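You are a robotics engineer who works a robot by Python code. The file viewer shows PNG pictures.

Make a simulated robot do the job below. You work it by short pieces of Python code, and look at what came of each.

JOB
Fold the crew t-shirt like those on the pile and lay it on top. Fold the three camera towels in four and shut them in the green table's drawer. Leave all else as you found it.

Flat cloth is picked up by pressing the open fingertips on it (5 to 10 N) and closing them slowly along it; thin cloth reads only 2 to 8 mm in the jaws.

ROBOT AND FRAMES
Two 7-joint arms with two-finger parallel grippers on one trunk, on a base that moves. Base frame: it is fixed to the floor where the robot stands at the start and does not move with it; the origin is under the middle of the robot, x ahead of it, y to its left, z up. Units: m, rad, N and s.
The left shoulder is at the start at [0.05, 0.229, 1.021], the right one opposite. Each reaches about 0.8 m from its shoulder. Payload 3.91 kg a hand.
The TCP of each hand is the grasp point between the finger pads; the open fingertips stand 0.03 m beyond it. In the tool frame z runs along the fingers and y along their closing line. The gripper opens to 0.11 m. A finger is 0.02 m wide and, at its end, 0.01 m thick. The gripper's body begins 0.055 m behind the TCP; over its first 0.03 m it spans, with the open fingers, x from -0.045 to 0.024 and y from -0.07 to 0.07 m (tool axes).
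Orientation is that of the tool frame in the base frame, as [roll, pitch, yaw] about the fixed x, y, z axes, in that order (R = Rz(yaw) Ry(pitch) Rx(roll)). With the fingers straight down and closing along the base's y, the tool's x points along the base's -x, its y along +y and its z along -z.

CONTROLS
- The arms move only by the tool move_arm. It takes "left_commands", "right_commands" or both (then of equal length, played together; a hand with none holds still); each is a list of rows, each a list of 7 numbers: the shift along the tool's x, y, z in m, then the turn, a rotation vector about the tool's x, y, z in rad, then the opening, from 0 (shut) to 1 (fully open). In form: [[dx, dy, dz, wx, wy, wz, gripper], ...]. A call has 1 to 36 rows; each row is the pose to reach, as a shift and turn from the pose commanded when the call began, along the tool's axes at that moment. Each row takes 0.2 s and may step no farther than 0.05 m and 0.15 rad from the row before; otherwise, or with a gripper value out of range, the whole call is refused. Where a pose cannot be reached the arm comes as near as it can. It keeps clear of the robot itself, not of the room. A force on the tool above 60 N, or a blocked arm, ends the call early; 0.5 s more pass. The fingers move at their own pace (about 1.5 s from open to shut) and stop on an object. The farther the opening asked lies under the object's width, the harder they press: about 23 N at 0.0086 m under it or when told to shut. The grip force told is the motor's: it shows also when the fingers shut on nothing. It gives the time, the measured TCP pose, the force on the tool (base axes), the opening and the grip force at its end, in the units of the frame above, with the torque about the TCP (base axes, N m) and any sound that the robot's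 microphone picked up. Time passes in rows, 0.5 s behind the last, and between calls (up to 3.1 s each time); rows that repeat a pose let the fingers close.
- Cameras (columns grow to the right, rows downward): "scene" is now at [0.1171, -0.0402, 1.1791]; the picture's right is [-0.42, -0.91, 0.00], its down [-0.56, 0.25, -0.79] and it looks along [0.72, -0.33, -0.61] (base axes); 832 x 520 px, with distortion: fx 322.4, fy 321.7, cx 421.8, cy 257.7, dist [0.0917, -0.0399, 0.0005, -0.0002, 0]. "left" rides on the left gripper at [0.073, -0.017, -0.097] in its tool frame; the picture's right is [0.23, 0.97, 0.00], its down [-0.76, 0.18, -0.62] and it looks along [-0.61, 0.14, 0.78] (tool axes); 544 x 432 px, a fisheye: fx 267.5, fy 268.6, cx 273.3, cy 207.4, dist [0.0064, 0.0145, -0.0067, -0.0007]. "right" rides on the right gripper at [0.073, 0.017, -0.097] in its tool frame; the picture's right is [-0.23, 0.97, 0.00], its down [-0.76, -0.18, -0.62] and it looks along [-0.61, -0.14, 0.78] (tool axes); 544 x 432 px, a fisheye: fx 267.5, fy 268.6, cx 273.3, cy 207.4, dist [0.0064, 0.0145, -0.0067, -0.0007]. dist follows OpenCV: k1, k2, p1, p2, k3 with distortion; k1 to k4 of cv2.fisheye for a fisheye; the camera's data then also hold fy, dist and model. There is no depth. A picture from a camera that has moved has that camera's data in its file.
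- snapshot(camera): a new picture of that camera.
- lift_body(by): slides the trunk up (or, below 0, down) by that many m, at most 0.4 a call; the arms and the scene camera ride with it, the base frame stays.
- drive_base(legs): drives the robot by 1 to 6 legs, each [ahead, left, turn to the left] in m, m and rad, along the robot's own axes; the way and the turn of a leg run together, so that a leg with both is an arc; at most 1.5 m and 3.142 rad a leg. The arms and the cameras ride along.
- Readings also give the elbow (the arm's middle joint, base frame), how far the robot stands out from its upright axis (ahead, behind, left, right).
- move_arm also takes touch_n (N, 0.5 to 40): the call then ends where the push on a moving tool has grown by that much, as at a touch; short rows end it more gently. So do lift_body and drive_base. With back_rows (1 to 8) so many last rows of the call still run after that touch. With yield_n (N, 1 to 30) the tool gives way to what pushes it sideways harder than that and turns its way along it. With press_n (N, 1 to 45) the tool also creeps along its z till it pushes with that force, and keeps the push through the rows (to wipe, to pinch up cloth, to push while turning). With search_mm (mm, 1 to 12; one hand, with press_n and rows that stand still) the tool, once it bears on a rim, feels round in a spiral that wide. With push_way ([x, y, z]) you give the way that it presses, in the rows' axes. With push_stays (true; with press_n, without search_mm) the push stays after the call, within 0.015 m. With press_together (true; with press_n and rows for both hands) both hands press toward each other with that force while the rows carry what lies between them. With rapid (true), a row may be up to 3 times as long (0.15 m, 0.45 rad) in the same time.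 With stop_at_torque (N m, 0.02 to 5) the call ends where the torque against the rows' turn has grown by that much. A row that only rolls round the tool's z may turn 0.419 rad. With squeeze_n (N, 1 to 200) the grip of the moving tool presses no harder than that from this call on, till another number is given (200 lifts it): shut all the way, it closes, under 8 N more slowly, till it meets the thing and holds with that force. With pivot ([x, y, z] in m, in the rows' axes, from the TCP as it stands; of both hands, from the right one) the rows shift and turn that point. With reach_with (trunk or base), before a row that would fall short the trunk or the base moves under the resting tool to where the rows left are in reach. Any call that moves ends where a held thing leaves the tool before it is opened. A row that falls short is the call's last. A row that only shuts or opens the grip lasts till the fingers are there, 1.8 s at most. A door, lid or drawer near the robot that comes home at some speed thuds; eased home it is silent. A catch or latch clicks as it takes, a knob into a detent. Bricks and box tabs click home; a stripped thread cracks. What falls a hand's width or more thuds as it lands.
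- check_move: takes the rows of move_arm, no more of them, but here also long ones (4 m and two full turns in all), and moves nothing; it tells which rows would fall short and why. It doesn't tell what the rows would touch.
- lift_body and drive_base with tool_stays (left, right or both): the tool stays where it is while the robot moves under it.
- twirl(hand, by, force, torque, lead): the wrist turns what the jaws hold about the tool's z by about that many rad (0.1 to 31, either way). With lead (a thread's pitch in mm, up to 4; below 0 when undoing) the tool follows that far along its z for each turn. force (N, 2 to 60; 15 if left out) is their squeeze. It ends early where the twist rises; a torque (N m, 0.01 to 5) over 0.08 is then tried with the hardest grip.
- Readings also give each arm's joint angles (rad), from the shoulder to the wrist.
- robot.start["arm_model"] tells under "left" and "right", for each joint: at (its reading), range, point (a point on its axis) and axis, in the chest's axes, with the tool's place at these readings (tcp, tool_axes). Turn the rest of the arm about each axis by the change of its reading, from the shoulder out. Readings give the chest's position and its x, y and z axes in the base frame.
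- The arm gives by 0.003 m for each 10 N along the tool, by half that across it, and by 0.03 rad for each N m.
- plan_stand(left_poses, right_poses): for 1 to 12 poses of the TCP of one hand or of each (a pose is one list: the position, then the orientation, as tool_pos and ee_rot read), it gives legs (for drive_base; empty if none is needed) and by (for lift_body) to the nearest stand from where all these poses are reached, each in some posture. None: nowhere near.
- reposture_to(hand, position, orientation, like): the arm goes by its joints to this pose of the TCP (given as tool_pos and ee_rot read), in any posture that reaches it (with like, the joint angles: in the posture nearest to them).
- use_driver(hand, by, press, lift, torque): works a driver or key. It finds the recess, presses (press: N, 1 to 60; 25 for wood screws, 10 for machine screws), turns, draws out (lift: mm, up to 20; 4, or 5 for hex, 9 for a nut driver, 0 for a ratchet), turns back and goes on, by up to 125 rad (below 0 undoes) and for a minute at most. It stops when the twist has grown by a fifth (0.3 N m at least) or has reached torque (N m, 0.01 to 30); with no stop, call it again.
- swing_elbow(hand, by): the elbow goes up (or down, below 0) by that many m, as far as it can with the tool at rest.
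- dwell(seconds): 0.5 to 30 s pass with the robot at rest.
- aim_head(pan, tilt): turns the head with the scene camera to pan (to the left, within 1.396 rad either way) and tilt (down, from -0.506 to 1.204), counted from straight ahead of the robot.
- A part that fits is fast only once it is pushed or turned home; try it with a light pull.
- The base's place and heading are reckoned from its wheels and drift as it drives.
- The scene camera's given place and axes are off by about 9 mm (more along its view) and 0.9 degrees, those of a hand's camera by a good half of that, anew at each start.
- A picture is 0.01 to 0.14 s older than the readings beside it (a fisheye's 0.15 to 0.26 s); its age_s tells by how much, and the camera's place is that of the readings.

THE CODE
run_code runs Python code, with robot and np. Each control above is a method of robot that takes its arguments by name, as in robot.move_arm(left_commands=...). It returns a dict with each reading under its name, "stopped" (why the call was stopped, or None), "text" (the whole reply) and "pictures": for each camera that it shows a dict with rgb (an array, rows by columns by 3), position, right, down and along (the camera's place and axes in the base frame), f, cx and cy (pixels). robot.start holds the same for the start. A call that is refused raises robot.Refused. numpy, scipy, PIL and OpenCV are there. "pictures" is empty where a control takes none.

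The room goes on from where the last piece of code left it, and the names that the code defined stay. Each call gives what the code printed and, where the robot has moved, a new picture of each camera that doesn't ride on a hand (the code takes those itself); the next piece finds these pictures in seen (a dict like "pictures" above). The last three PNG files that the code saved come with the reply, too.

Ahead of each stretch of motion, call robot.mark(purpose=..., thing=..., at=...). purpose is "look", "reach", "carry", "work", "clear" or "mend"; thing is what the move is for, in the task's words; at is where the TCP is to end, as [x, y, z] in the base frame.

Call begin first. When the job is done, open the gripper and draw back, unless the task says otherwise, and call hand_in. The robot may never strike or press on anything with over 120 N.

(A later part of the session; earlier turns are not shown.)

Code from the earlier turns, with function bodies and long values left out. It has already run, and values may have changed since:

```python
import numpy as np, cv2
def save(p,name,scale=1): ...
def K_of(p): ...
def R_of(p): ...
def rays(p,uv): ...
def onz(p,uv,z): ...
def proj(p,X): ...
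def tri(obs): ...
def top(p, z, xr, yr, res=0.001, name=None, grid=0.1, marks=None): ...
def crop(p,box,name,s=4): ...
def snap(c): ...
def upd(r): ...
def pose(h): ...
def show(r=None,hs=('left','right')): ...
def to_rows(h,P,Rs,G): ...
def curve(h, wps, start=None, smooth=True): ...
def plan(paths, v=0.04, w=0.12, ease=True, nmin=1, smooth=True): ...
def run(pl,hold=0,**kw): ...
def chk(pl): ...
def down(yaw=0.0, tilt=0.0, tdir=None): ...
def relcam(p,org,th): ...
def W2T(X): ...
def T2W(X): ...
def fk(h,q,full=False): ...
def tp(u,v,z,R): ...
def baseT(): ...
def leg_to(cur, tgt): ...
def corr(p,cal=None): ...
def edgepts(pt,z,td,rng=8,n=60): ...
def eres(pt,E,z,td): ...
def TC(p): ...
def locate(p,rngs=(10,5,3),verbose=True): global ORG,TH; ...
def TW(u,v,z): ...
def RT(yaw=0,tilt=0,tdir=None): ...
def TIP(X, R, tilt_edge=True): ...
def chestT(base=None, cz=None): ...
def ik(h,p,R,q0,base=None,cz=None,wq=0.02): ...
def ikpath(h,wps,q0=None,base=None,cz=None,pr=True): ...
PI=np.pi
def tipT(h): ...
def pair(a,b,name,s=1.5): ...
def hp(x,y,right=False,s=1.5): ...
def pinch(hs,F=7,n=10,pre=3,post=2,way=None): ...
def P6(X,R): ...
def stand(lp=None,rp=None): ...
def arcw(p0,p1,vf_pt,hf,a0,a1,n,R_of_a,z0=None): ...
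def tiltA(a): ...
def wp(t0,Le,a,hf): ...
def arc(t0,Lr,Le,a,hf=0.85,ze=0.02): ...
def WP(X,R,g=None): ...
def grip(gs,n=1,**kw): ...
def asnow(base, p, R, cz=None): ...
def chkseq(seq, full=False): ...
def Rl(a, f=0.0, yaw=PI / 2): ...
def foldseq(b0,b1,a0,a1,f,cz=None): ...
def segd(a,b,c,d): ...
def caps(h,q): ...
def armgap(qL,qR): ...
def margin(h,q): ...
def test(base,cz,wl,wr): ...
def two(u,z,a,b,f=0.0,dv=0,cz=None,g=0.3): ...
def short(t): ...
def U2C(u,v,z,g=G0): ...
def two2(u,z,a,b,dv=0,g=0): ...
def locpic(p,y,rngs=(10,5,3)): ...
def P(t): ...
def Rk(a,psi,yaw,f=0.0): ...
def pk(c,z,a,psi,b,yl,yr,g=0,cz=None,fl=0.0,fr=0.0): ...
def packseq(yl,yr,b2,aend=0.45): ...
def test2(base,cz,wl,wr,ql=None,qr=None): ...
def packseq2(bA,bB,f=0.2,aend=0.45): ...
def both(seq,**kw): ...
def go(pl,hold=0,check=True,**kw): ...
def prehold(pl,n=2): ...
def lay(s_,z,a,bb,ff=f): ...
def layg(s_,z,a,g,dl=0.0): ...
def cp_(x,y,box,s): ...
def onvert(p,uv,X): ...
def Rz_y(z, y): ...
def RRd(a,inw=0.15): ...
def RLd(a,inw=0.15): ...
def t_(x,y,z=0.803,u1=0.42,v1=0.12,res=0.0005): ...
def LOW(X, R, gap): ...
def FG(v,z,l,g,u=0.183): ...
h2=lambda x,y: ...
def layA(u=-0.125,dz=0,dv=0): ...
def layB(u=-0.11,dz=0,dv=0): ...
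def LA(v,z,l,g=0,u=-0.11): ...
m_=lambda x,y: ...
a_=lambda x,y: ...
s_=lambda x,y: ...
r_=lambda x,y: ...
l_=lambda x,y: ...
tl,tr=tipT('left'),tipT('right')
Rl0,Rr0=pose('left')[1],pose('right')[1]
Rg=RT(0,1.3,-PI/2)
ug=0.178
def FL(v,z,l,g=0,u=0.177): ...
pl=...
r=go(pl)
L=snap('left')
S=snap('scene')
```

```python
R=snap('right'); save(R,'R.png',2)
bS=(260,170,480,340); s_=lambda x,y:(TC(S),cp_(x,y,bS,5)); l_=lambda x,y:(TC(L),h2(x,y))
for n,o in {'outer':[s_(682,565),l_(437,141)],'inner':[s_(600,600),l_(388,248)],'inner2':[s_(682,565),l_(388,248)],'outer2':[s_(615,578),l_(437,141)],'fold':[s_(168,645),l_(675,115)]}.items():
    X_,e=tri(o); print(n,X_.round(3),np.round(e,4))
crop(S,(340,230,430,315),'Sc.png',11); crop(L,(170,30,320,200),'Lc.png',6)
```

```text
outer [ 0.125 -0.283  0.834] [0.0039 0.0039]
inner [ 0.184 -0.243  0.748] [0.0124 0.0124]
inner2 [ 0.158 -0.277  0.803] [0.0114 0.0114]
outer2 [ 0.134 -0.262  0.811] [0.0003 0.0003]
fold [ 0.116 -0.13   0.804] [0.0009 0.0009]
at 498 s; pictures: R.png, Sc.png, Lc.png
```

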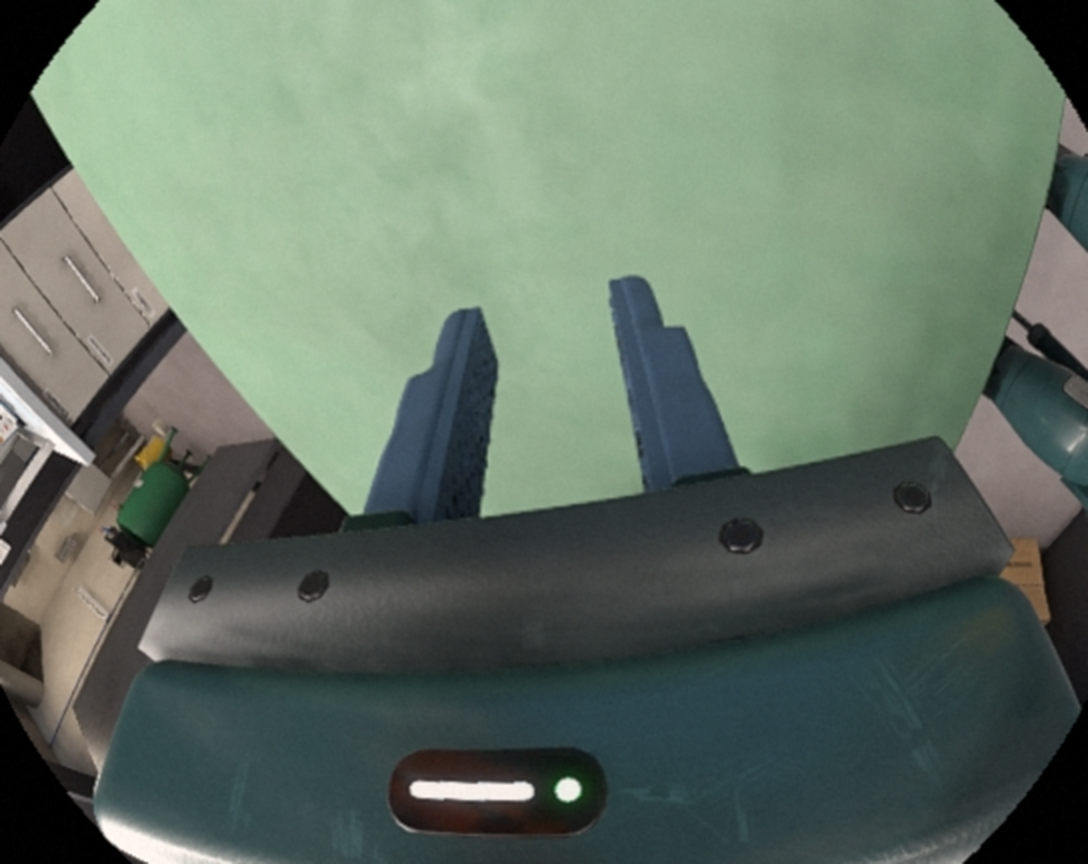

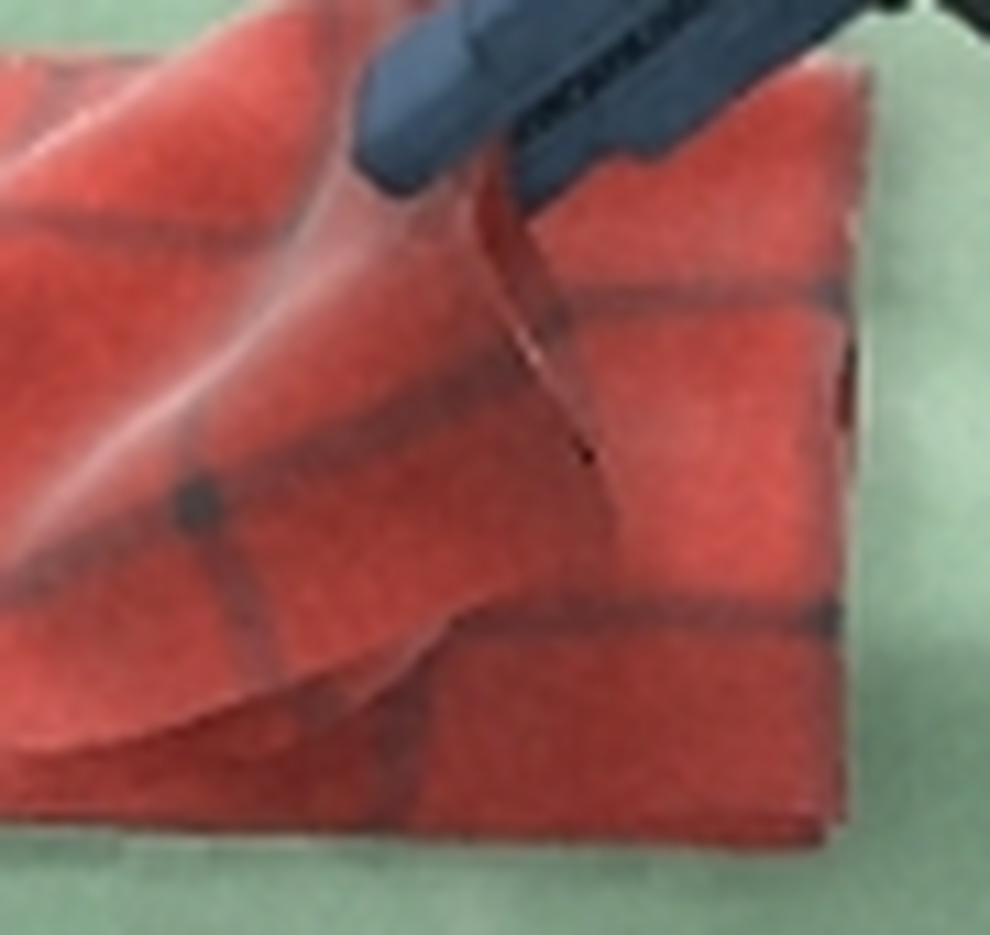

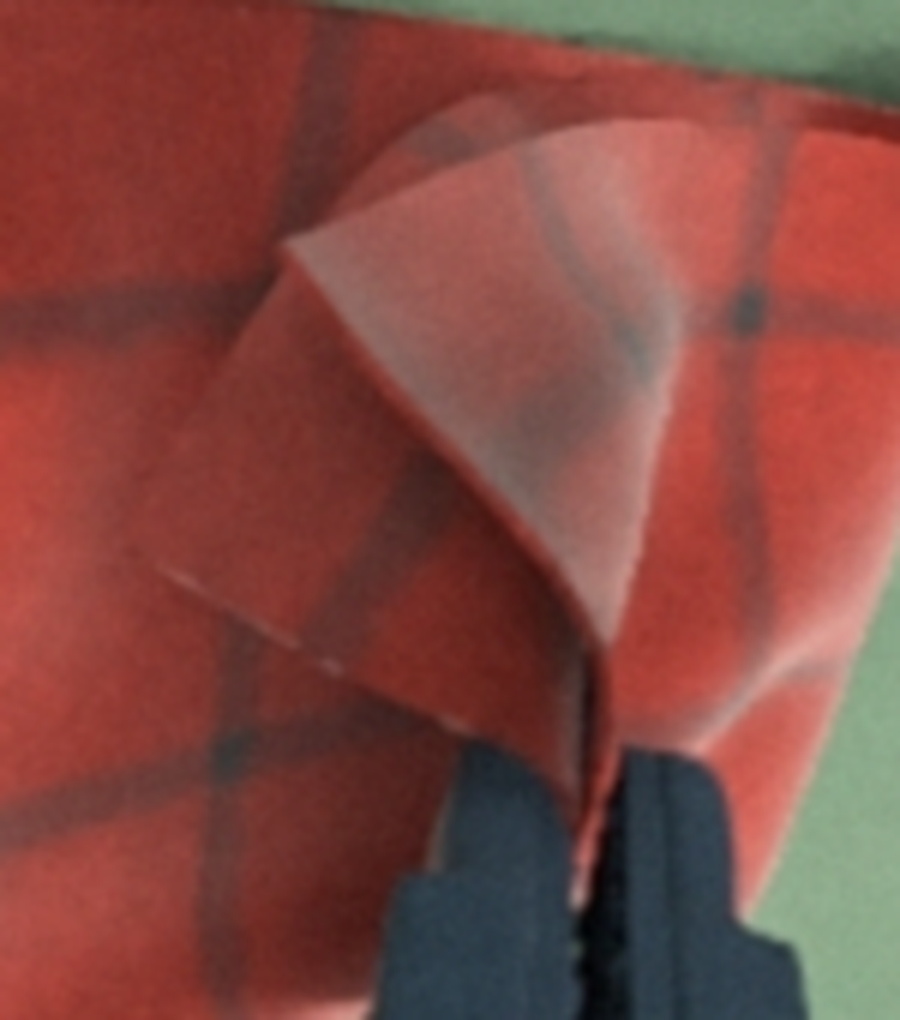

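```python
pl=plan({'left':[FL(-0.25,0.872,-0.8,0,0.165),FL(-0.248,0.871,-0.8,0,0.143),FL(-0.255,0.855,-0.82,0,0.145),FL(-0.266,0.839,-0.85,0,0.163)]},v=0.01,w=0.1)
r=go(pl); show(r,['left'])
L=snap('left'); S=snap('scene'); crop(L,(130,0,380,240),'Lc.png',4); crop(S,(280,200,460,330),'Sc.png',6)
```

```text
t 500.5 stopped: None base [0.4284, 0.2393, -0.114] chest [0.4286, 0.2387, 1.0812]
  left [0.8825, 0.2334, 0.8588] [2.297, 0.003, 3.018] F [-0.6, 0.3, -0.1] gap 0.0027 gf 22.8 q [1.738, -0.192, -2.154, 1.216, 1.726, -1.881, 1.272]
at 500 s; pictures: scene, Lc.png, Sc.png
```

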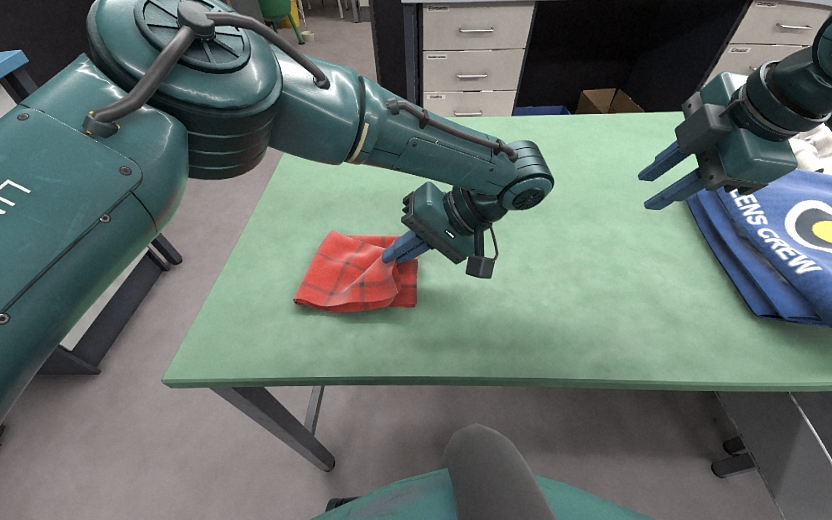

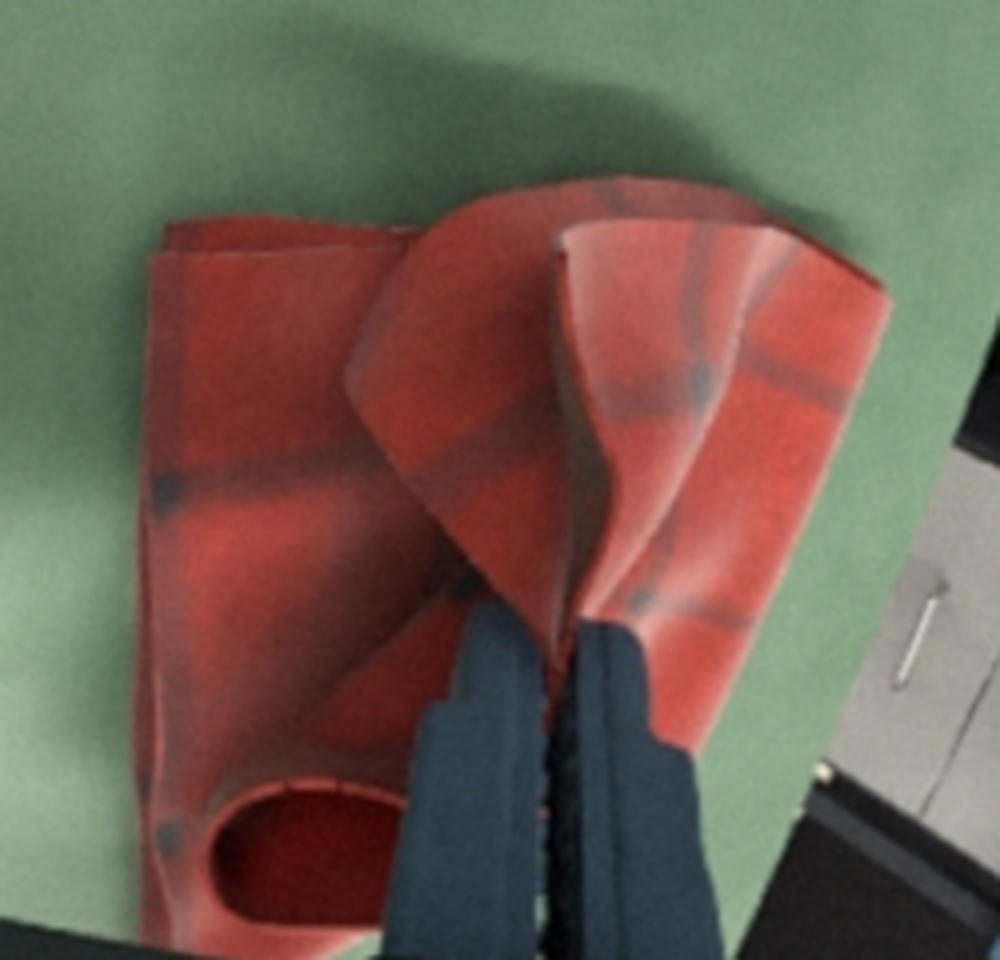

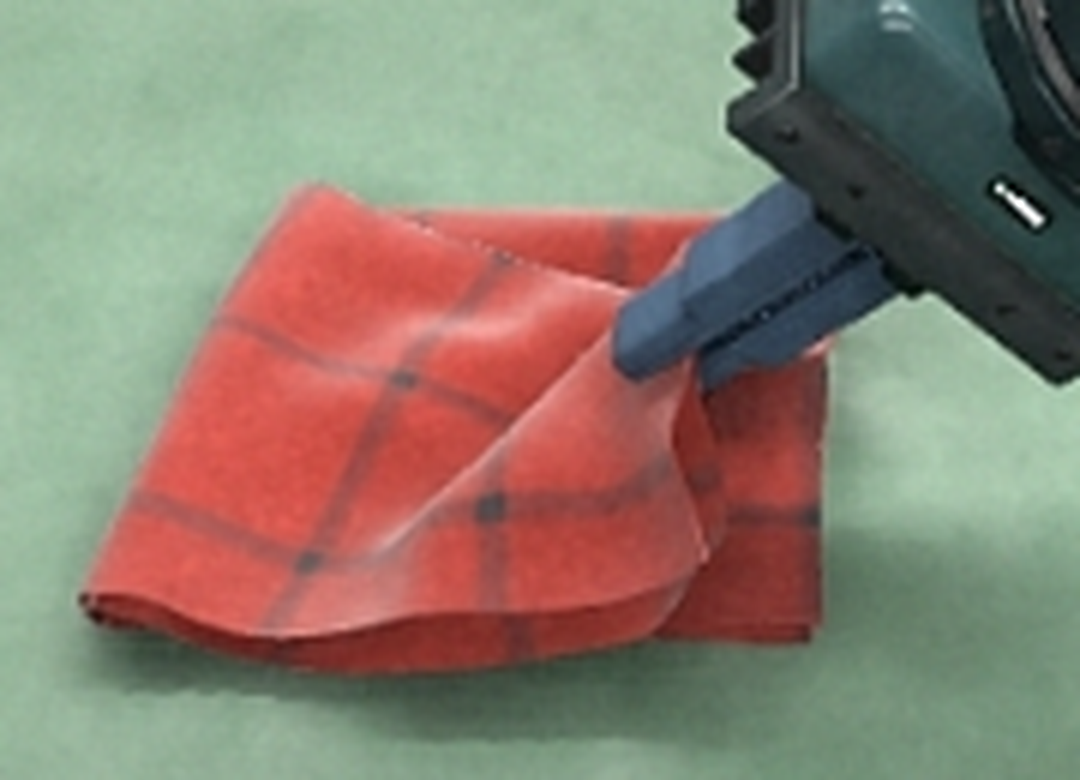

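```python
pl=plan({'left':[FL(-0.274,0.829,-0.85,0,0.177),FL(-0.279,0.820,-0.85,0,0.183)]},v=0.007,w=0.1,ease=False)
r=go(pl); show(r,['left'])
L=snap('left'); S=snap('scene'); crop(L,(130,0,400,260),'Lc.png',4); crop(S,(280,200,460,330),'Sc.png',6)
```

```text
t 501.9 stopped: None base [0.4284, 0.2393, -0.114] chest [0.4287, 0.2386, 1.0812]
  left [0.9013, 0.2178, 0.8391] [2.287, 0.002, 3.026] F [-0.6, 0.4, 0.2] gap 0.0027 gf 23.4 q [1.653, -0.274, -2.187, 1.009, 1.684, -1.885, 1.18]
at 502 s; pictures: scene, Lc.png, Sc.png
```

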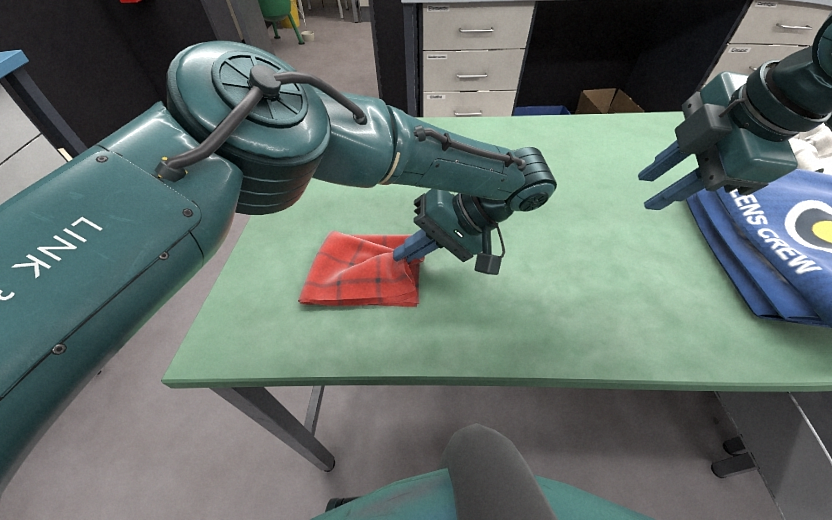

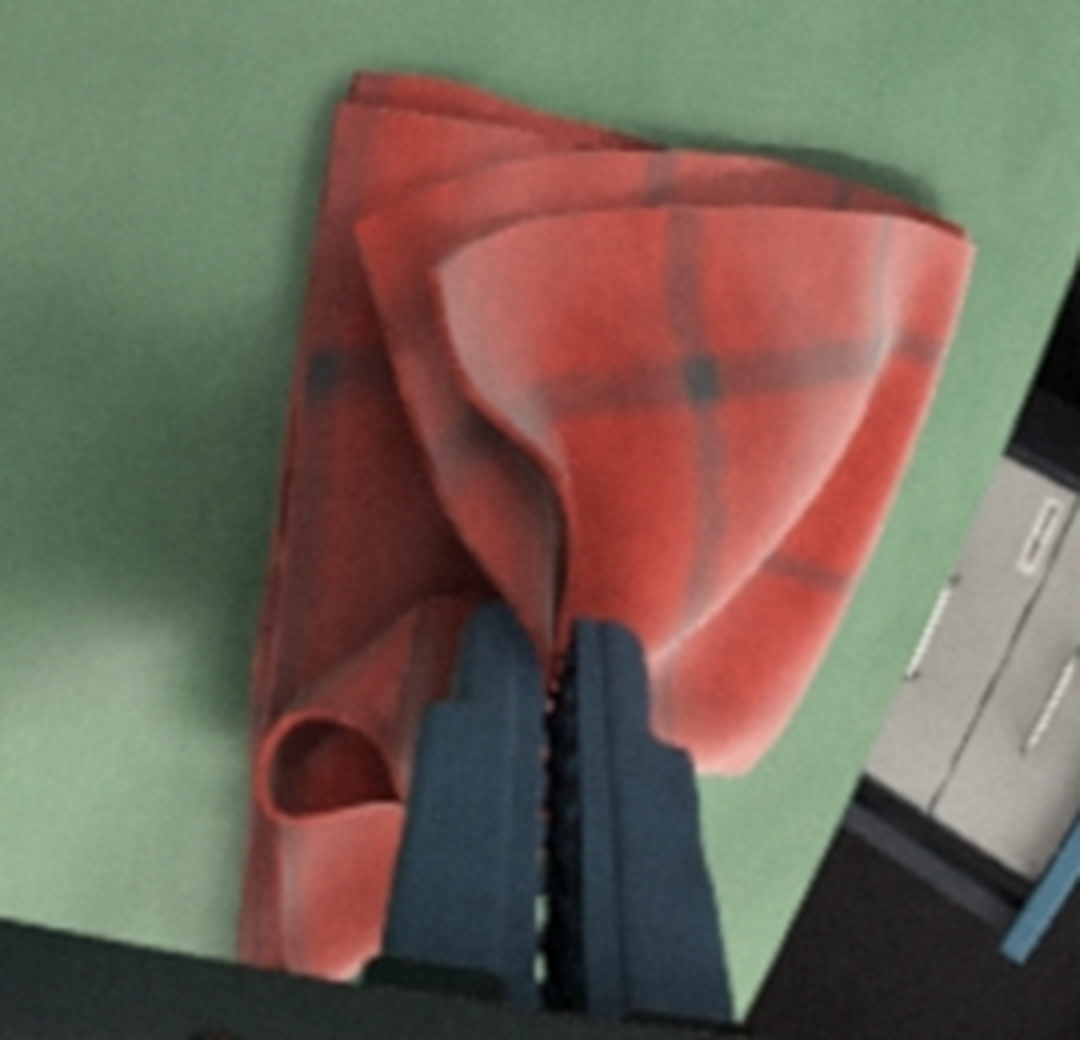

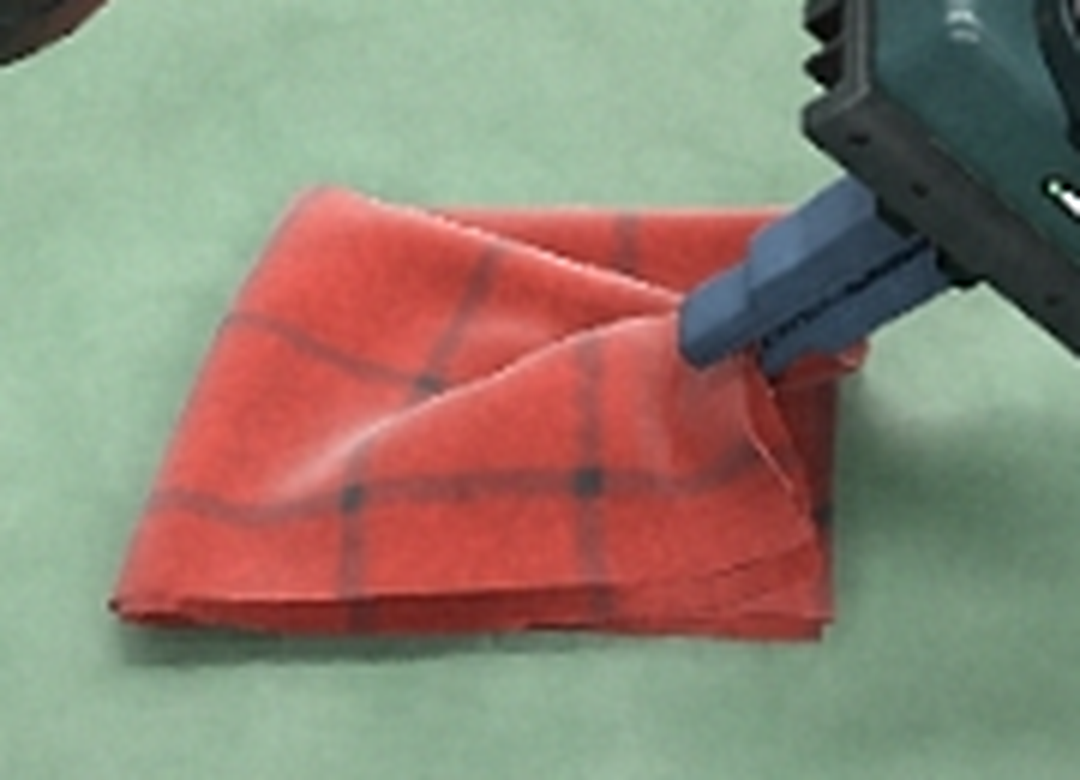

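```python
robot.mark(purpose='clear',thing='red camera towel',at=[float(a) for a in TIP([0.18,-0.27,0.90],RT(-PI/2,0))])
r=go(plan({'left':[FL(-0.279,0.823,-0.82,0.13,0.183)]},v=0.01,nmin=2,ease=False))
pl=plan({'left':[FL(-0.30,0.825,-0.70,0.14,0.183),FL(-0.325,0.83,-0.55,0.14,0.183),FL(-0.328,0.875,-0.35,0.2,0.183),WP([0.18,-0.30,0.905],RT(-0.7,-0.1,-PI/2),0.35),WP([0.18,-0.29,0.90],RT(-PI/2,0),0.45)]},v=0.03,w=0.14)
r=go(pl); show(r,['left'])
S=snap('scene'); L=snap('left'); crop(S,(280,200,460,330),'Sc.png',6); save(L,'L.png',2); top(TC(L),0.806,(0.05,0.31),(-0.36,-0.10),0.0003,'T.png',0.05)
```

```text
t 506.3 stopped: None base [0.4284, 0.2393, -0.114] chest [0.4287, 0.2389, 1.0805]
  left [0.8996, 0.2286, 0.9306] [3.138, 0.001, 1.454] F [-0.1, -0.1, -0.1] gap 0.049 gf 0.1 q [1.768, 0.353, -1.703, 1.574, 1.752, -1.504, -0.367]
at 506 s; pictures: scene, Sc.png, L.png, T.png
```

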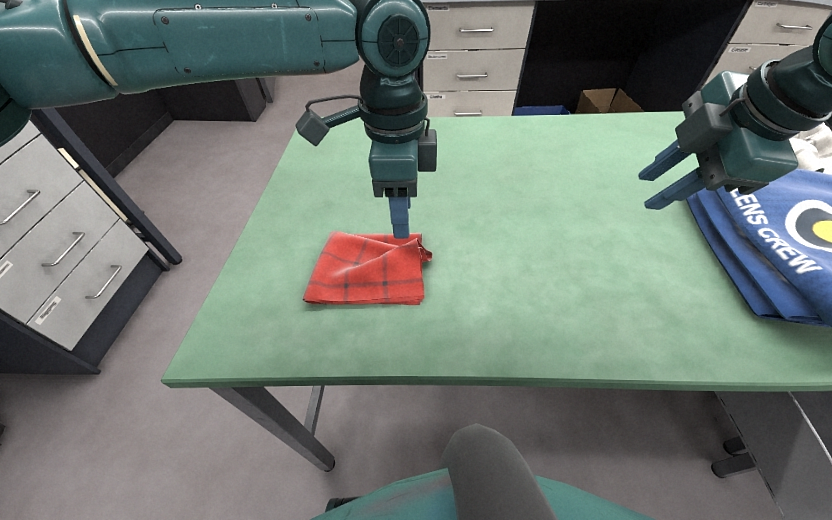

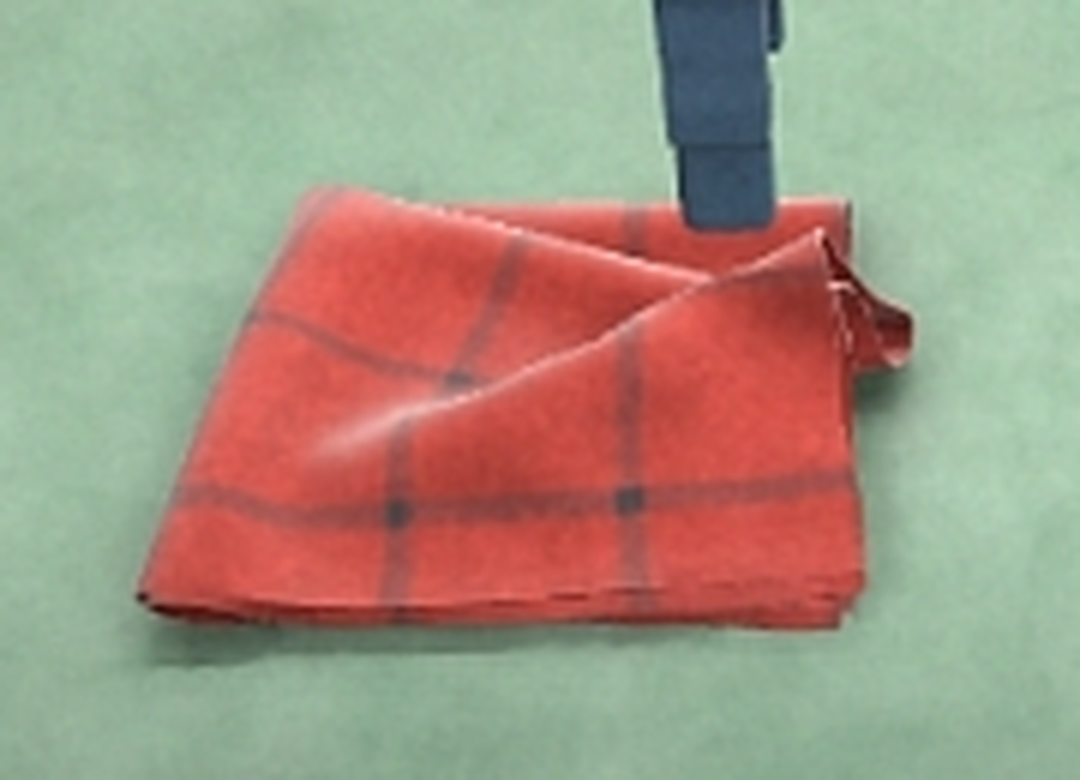

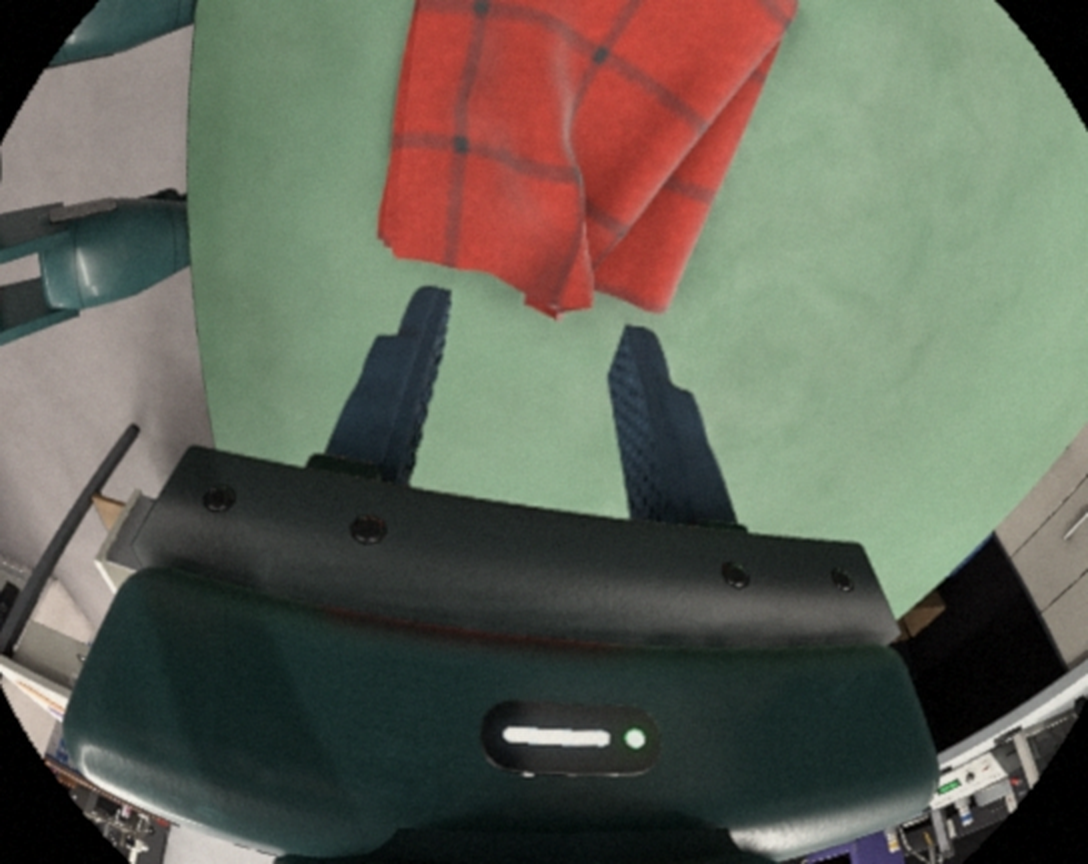

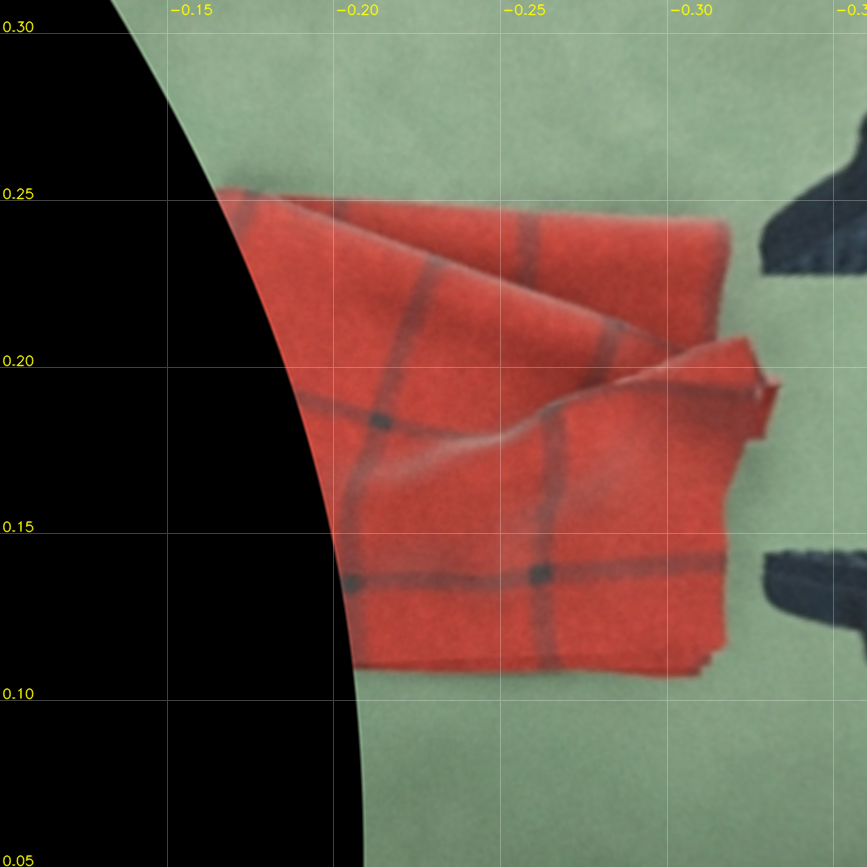

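```python
Rs_=RT(-PI/2,0)
robot.mark(purpose='work',thing='red camera towel: smooth the pleat',at=[float(a) for a in TIP([0.19,-0.257,0.802],Rs_)])
r=go(plan({'left':[WP([0.177,-0.262,0.85],Rs_,0.49),WP([0.177,-0.257,0.818],Rs_,0.49)]},v=0.022))
r=go(plan({'left':[WP([0.177,-0.257,0.798],Rs_)]},v=0.004,ease=False),touch_n=2.0); print(tipT('left')); show(r,['left'])
L1=snap('left')
t0=tipT('left')
r=go(plan({'left':[WP(t0+[0.014,0.002,0],Rs_,0.745)]},v=0.002,ease=False),press_n=2.5); print(tipT('left')); show(r,['left'])
S=snap('scene'); L=snap('left'); crop(S,(280,200,460,330),'Sc.png',6); pair(L1,L,'P.png')
```

```text
STOPPED stopped in row 5 (left hand): the force on the tool changed by as much as was asked; the commanded pose now lies on the row's line, as far along as the tool got
[ 0.17713762 -0.25689     0.80160032]
t 509.6 stopped: stopped in row 5 (left hand): the force on the tool changed by as much as was asked; the commanded pose now lies on the row's line, as far along as the tool got base [0.4284, 0.2393, -0.114] chest [0.4283, 0.2387, 1.0814]
  left [0.9005, 0.2626, 0.8316] [-3.137, 0.0, 1.452] F [0.0, 0.2, 1.2] gap 0.054 gf 0.1 q [1.609, 0.436, -1.81, 1.632, 1.597, -1.349, -0.386]
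[ 0.19075202 -0.25465496  0.8011001 ]
t 511.7 stopped: None base [0.4283, 0.2393, -0.114] chest [0.4283, 0.2386, 1.0814]
  left [0.9142, 0.2633, 0.8311] [-3.14, 0.002, 1.452] F [-1.0, -0.3, 2.2] gap 0.0815 gf 0.2 q [1.6, 0.426, -1.801, 1.576, 1.6, -1.351, -0.429]
at 512 s; pictures: scene, Sc.png, P.png
```

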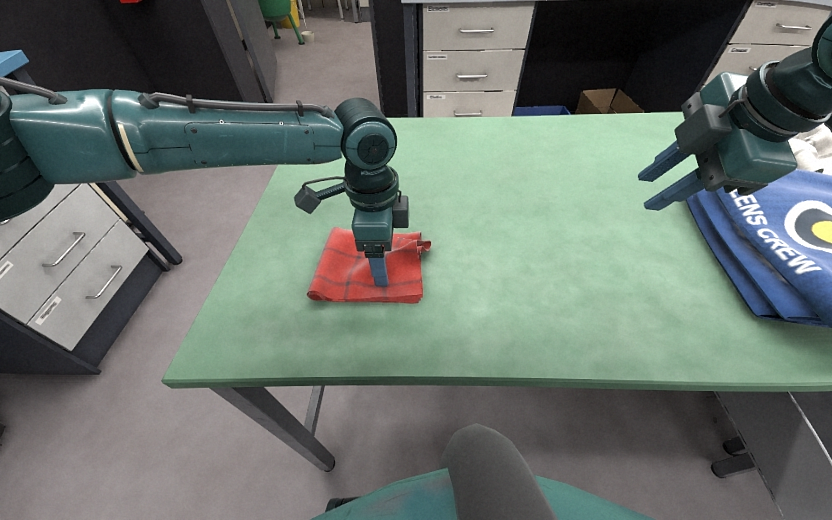

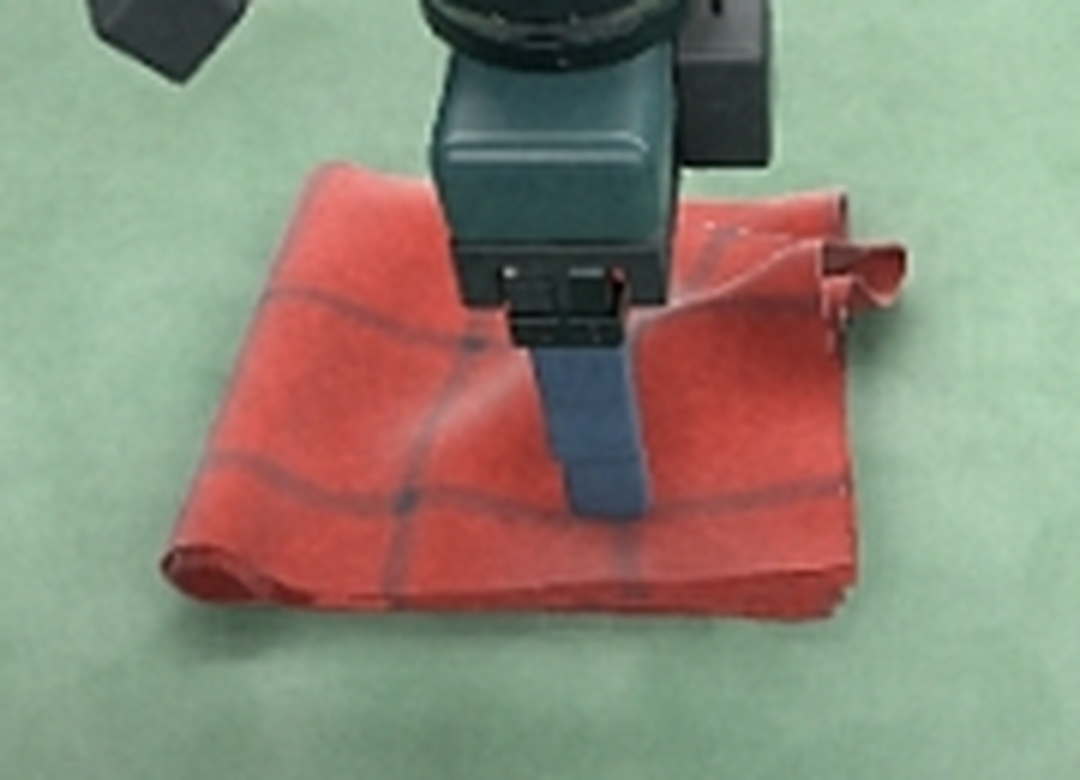

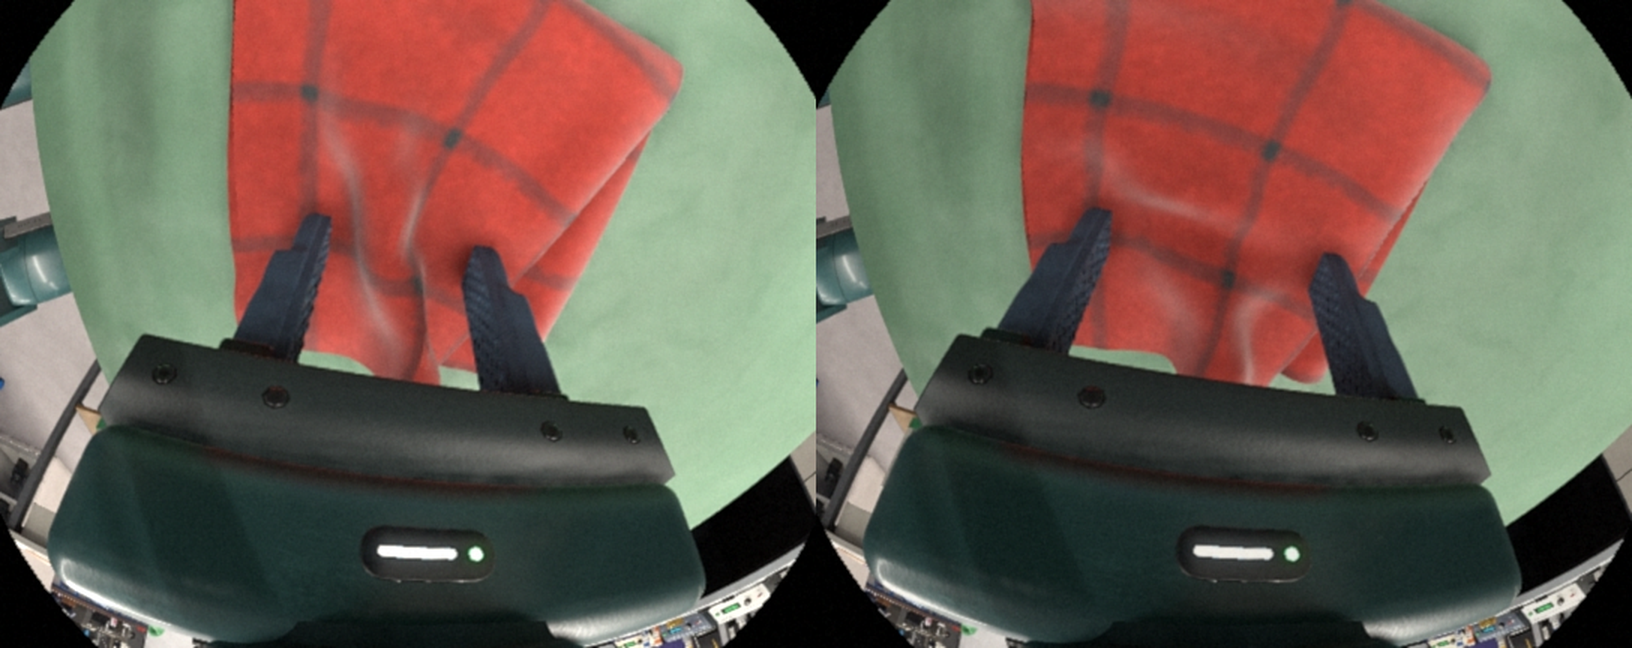

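```python
t0=tipT('left')
r=go(plan({'left':[WP(t0+[0,0,0.03],Rs_,0.745),WP([0.19,-0.315,0.875],Rs_,0.6)]},v=0.025))
S=snap('scene'); L=snap('left'); crop(S,(280,200,460,330),'Sc.png',6); save(L,'L.png',2); top(TC(L),0.806,(0.06,0.30),(-0.38,-0.14),0.0003,'T.png',0.05)
```

```text
at 514 s; pictures: scene, Sc.png, L.png, T.png
```

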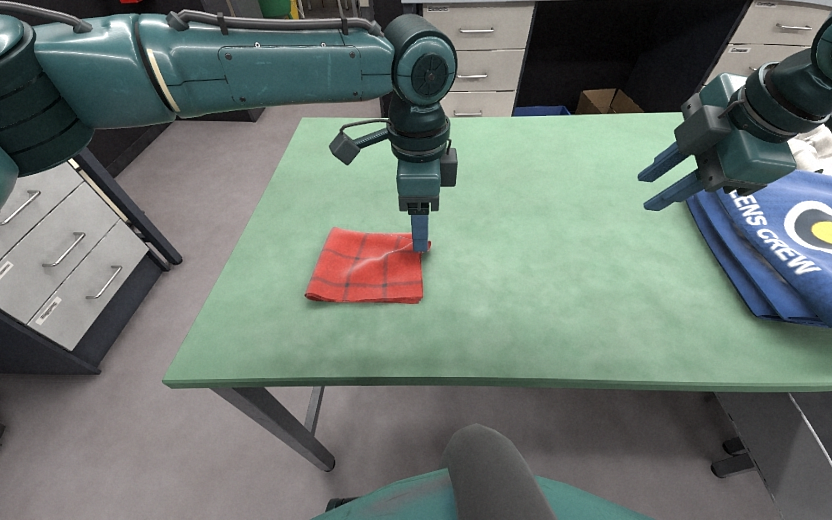

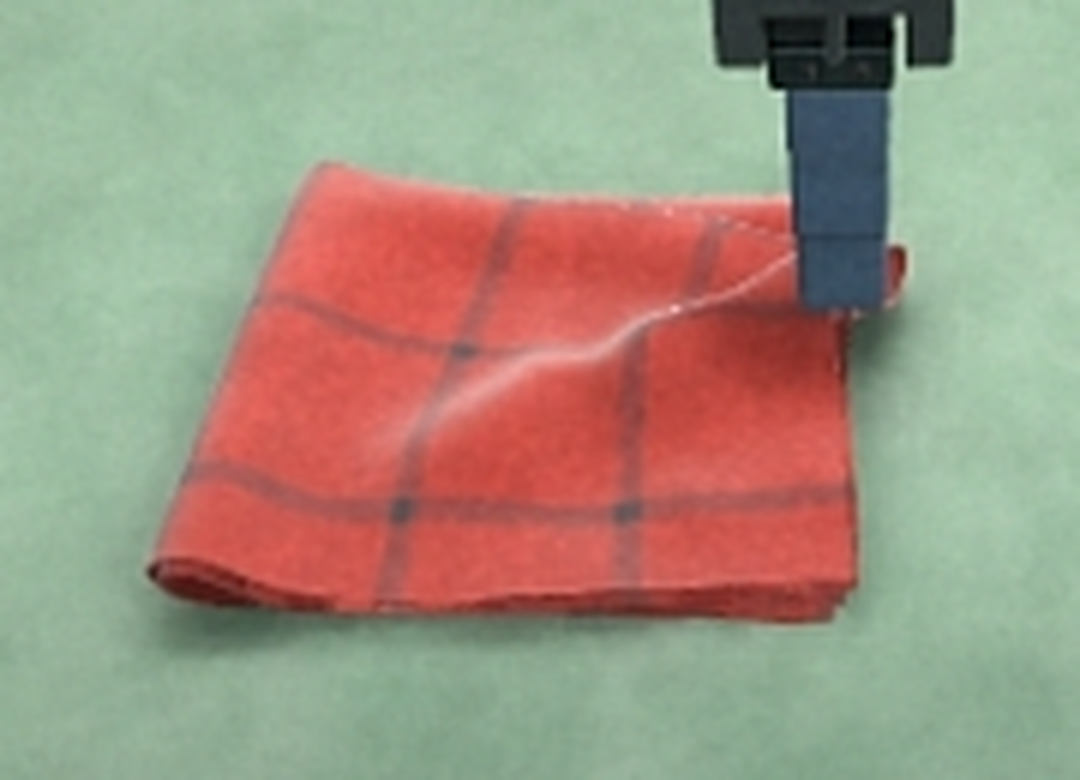

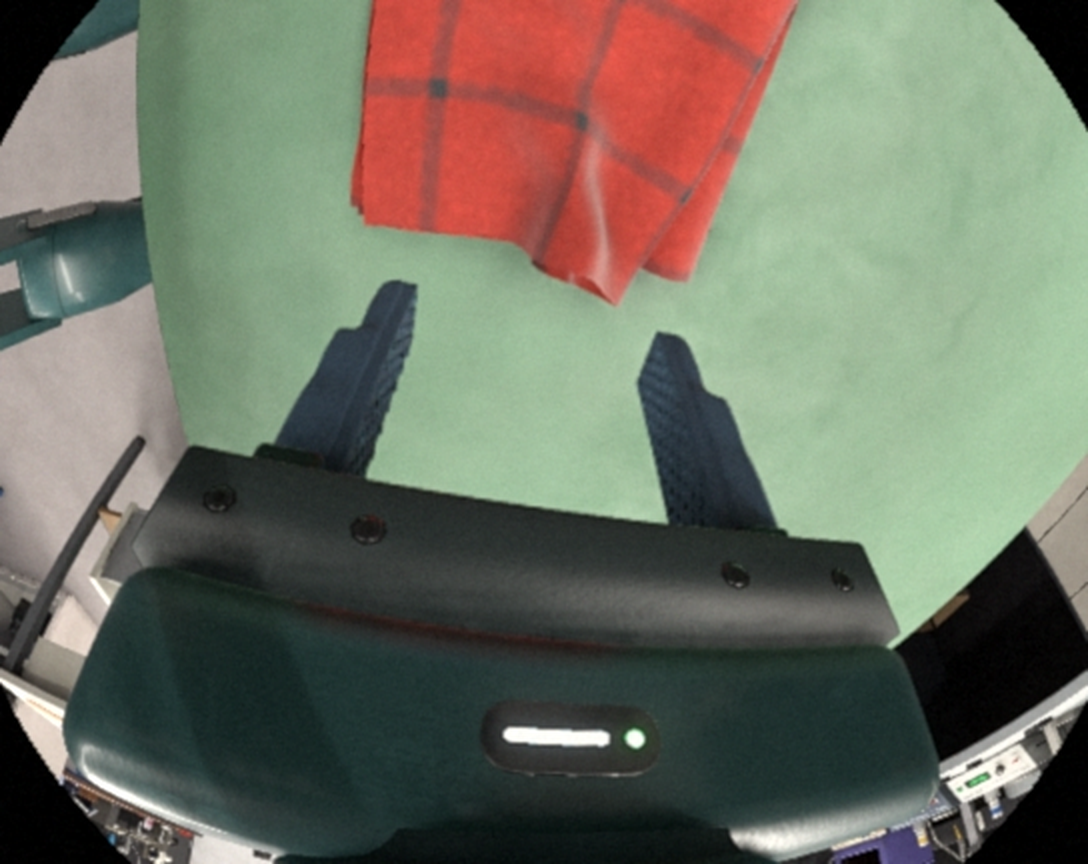

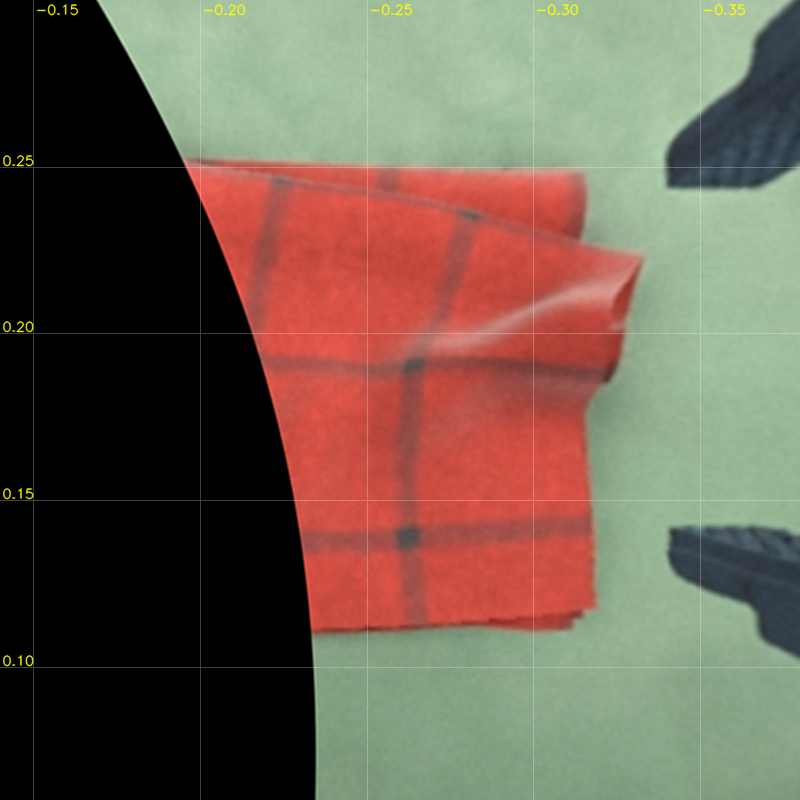

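```python
robot.mark(purpose='work',thing='red camera towel: smooth the pleat',at=[float(a) for a in TIP([0.195,-0.288,0.802],Rs_)])
r=go(plan({'left':[WP([0.186,-0.296,0.845],Rs_,0.545),WP([0.186,-0.293,0.816],Rs_,0.545)]},v=0.02))
r=go(plan({'left':[WP([0.186,-0.293,0.798],Rs_)]},v=0.004,ease=False),touch_n=2.0); print(tipT('left')); show(r,['left'])
t0=tipT('left'); Rs2=RT(-PI/2+0.10,0)
r=go(plan({'left':[WP(t0+[0.009,0.004,0],Rs2,0.73)]},v=0.0016,ease=False),press_n=2.0); print(tipT('left')); show(r,['left'])
t0=tipT('left')
r=go(plan({'left':[WP(t0+[0,0,0.03],Rs2,0.73),WP([0.19,-0.27,0.87],RT(-PI/2-0.1,0),0.7)]},v=0.025))
S=snap('scene'); L=snap('left'); crop(S,(280,200,460,330),'Sc.png',6); save(L,'L.png',2); top(TC(L),0.806,(0.06,0.30),(-0.38,-0.12),0.0003,'T.png',0.05)
```

```text
STOPPED stopped in row 5 (left hand): the force on the tool changed by as much as was asked; the commanded pose now lies on the row's line, as far along as the tool got
[ 0.18579597 -0.29293624  0.80270004]
t 516.8 stopped: stopped in row 5 (left hand): the force on the tool changed by as much as was asked; the commanded pose now lies on the row's line, as far along as the tool got base [0.4284, 0.2392, -0.114] chest [0.4285, 0.2389, 1.0823]
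  left [0.9048, 0.2258, 0.8327] [-3.14, 0.0, 1.454] F [0.0, 0.2, 1.0] gap 0.0602 gf 0.0 q [1.595, 0.323, -1.792, 1.529, 1.606, -1.358, -0.372]
[ 0.19450077 -0.28903787  0.8021001 ]
t 518.6 stopped: None base [0.4283, 0.2393, -0.114] chest [0.4285, 0.2388, 1.0824]
  left [0.9139, 0.2286, 0.8321] [-3.14, -0.002, 1.557] F [-0.8, 0.4, 2.5] gap 0.08 gf 0.1 q [1.59, 0.321, -1.789, 1.496, 1.607, -1.363, -0.298]
at 520 s; pictures: scene, Sc.png, L.png, T.png
```

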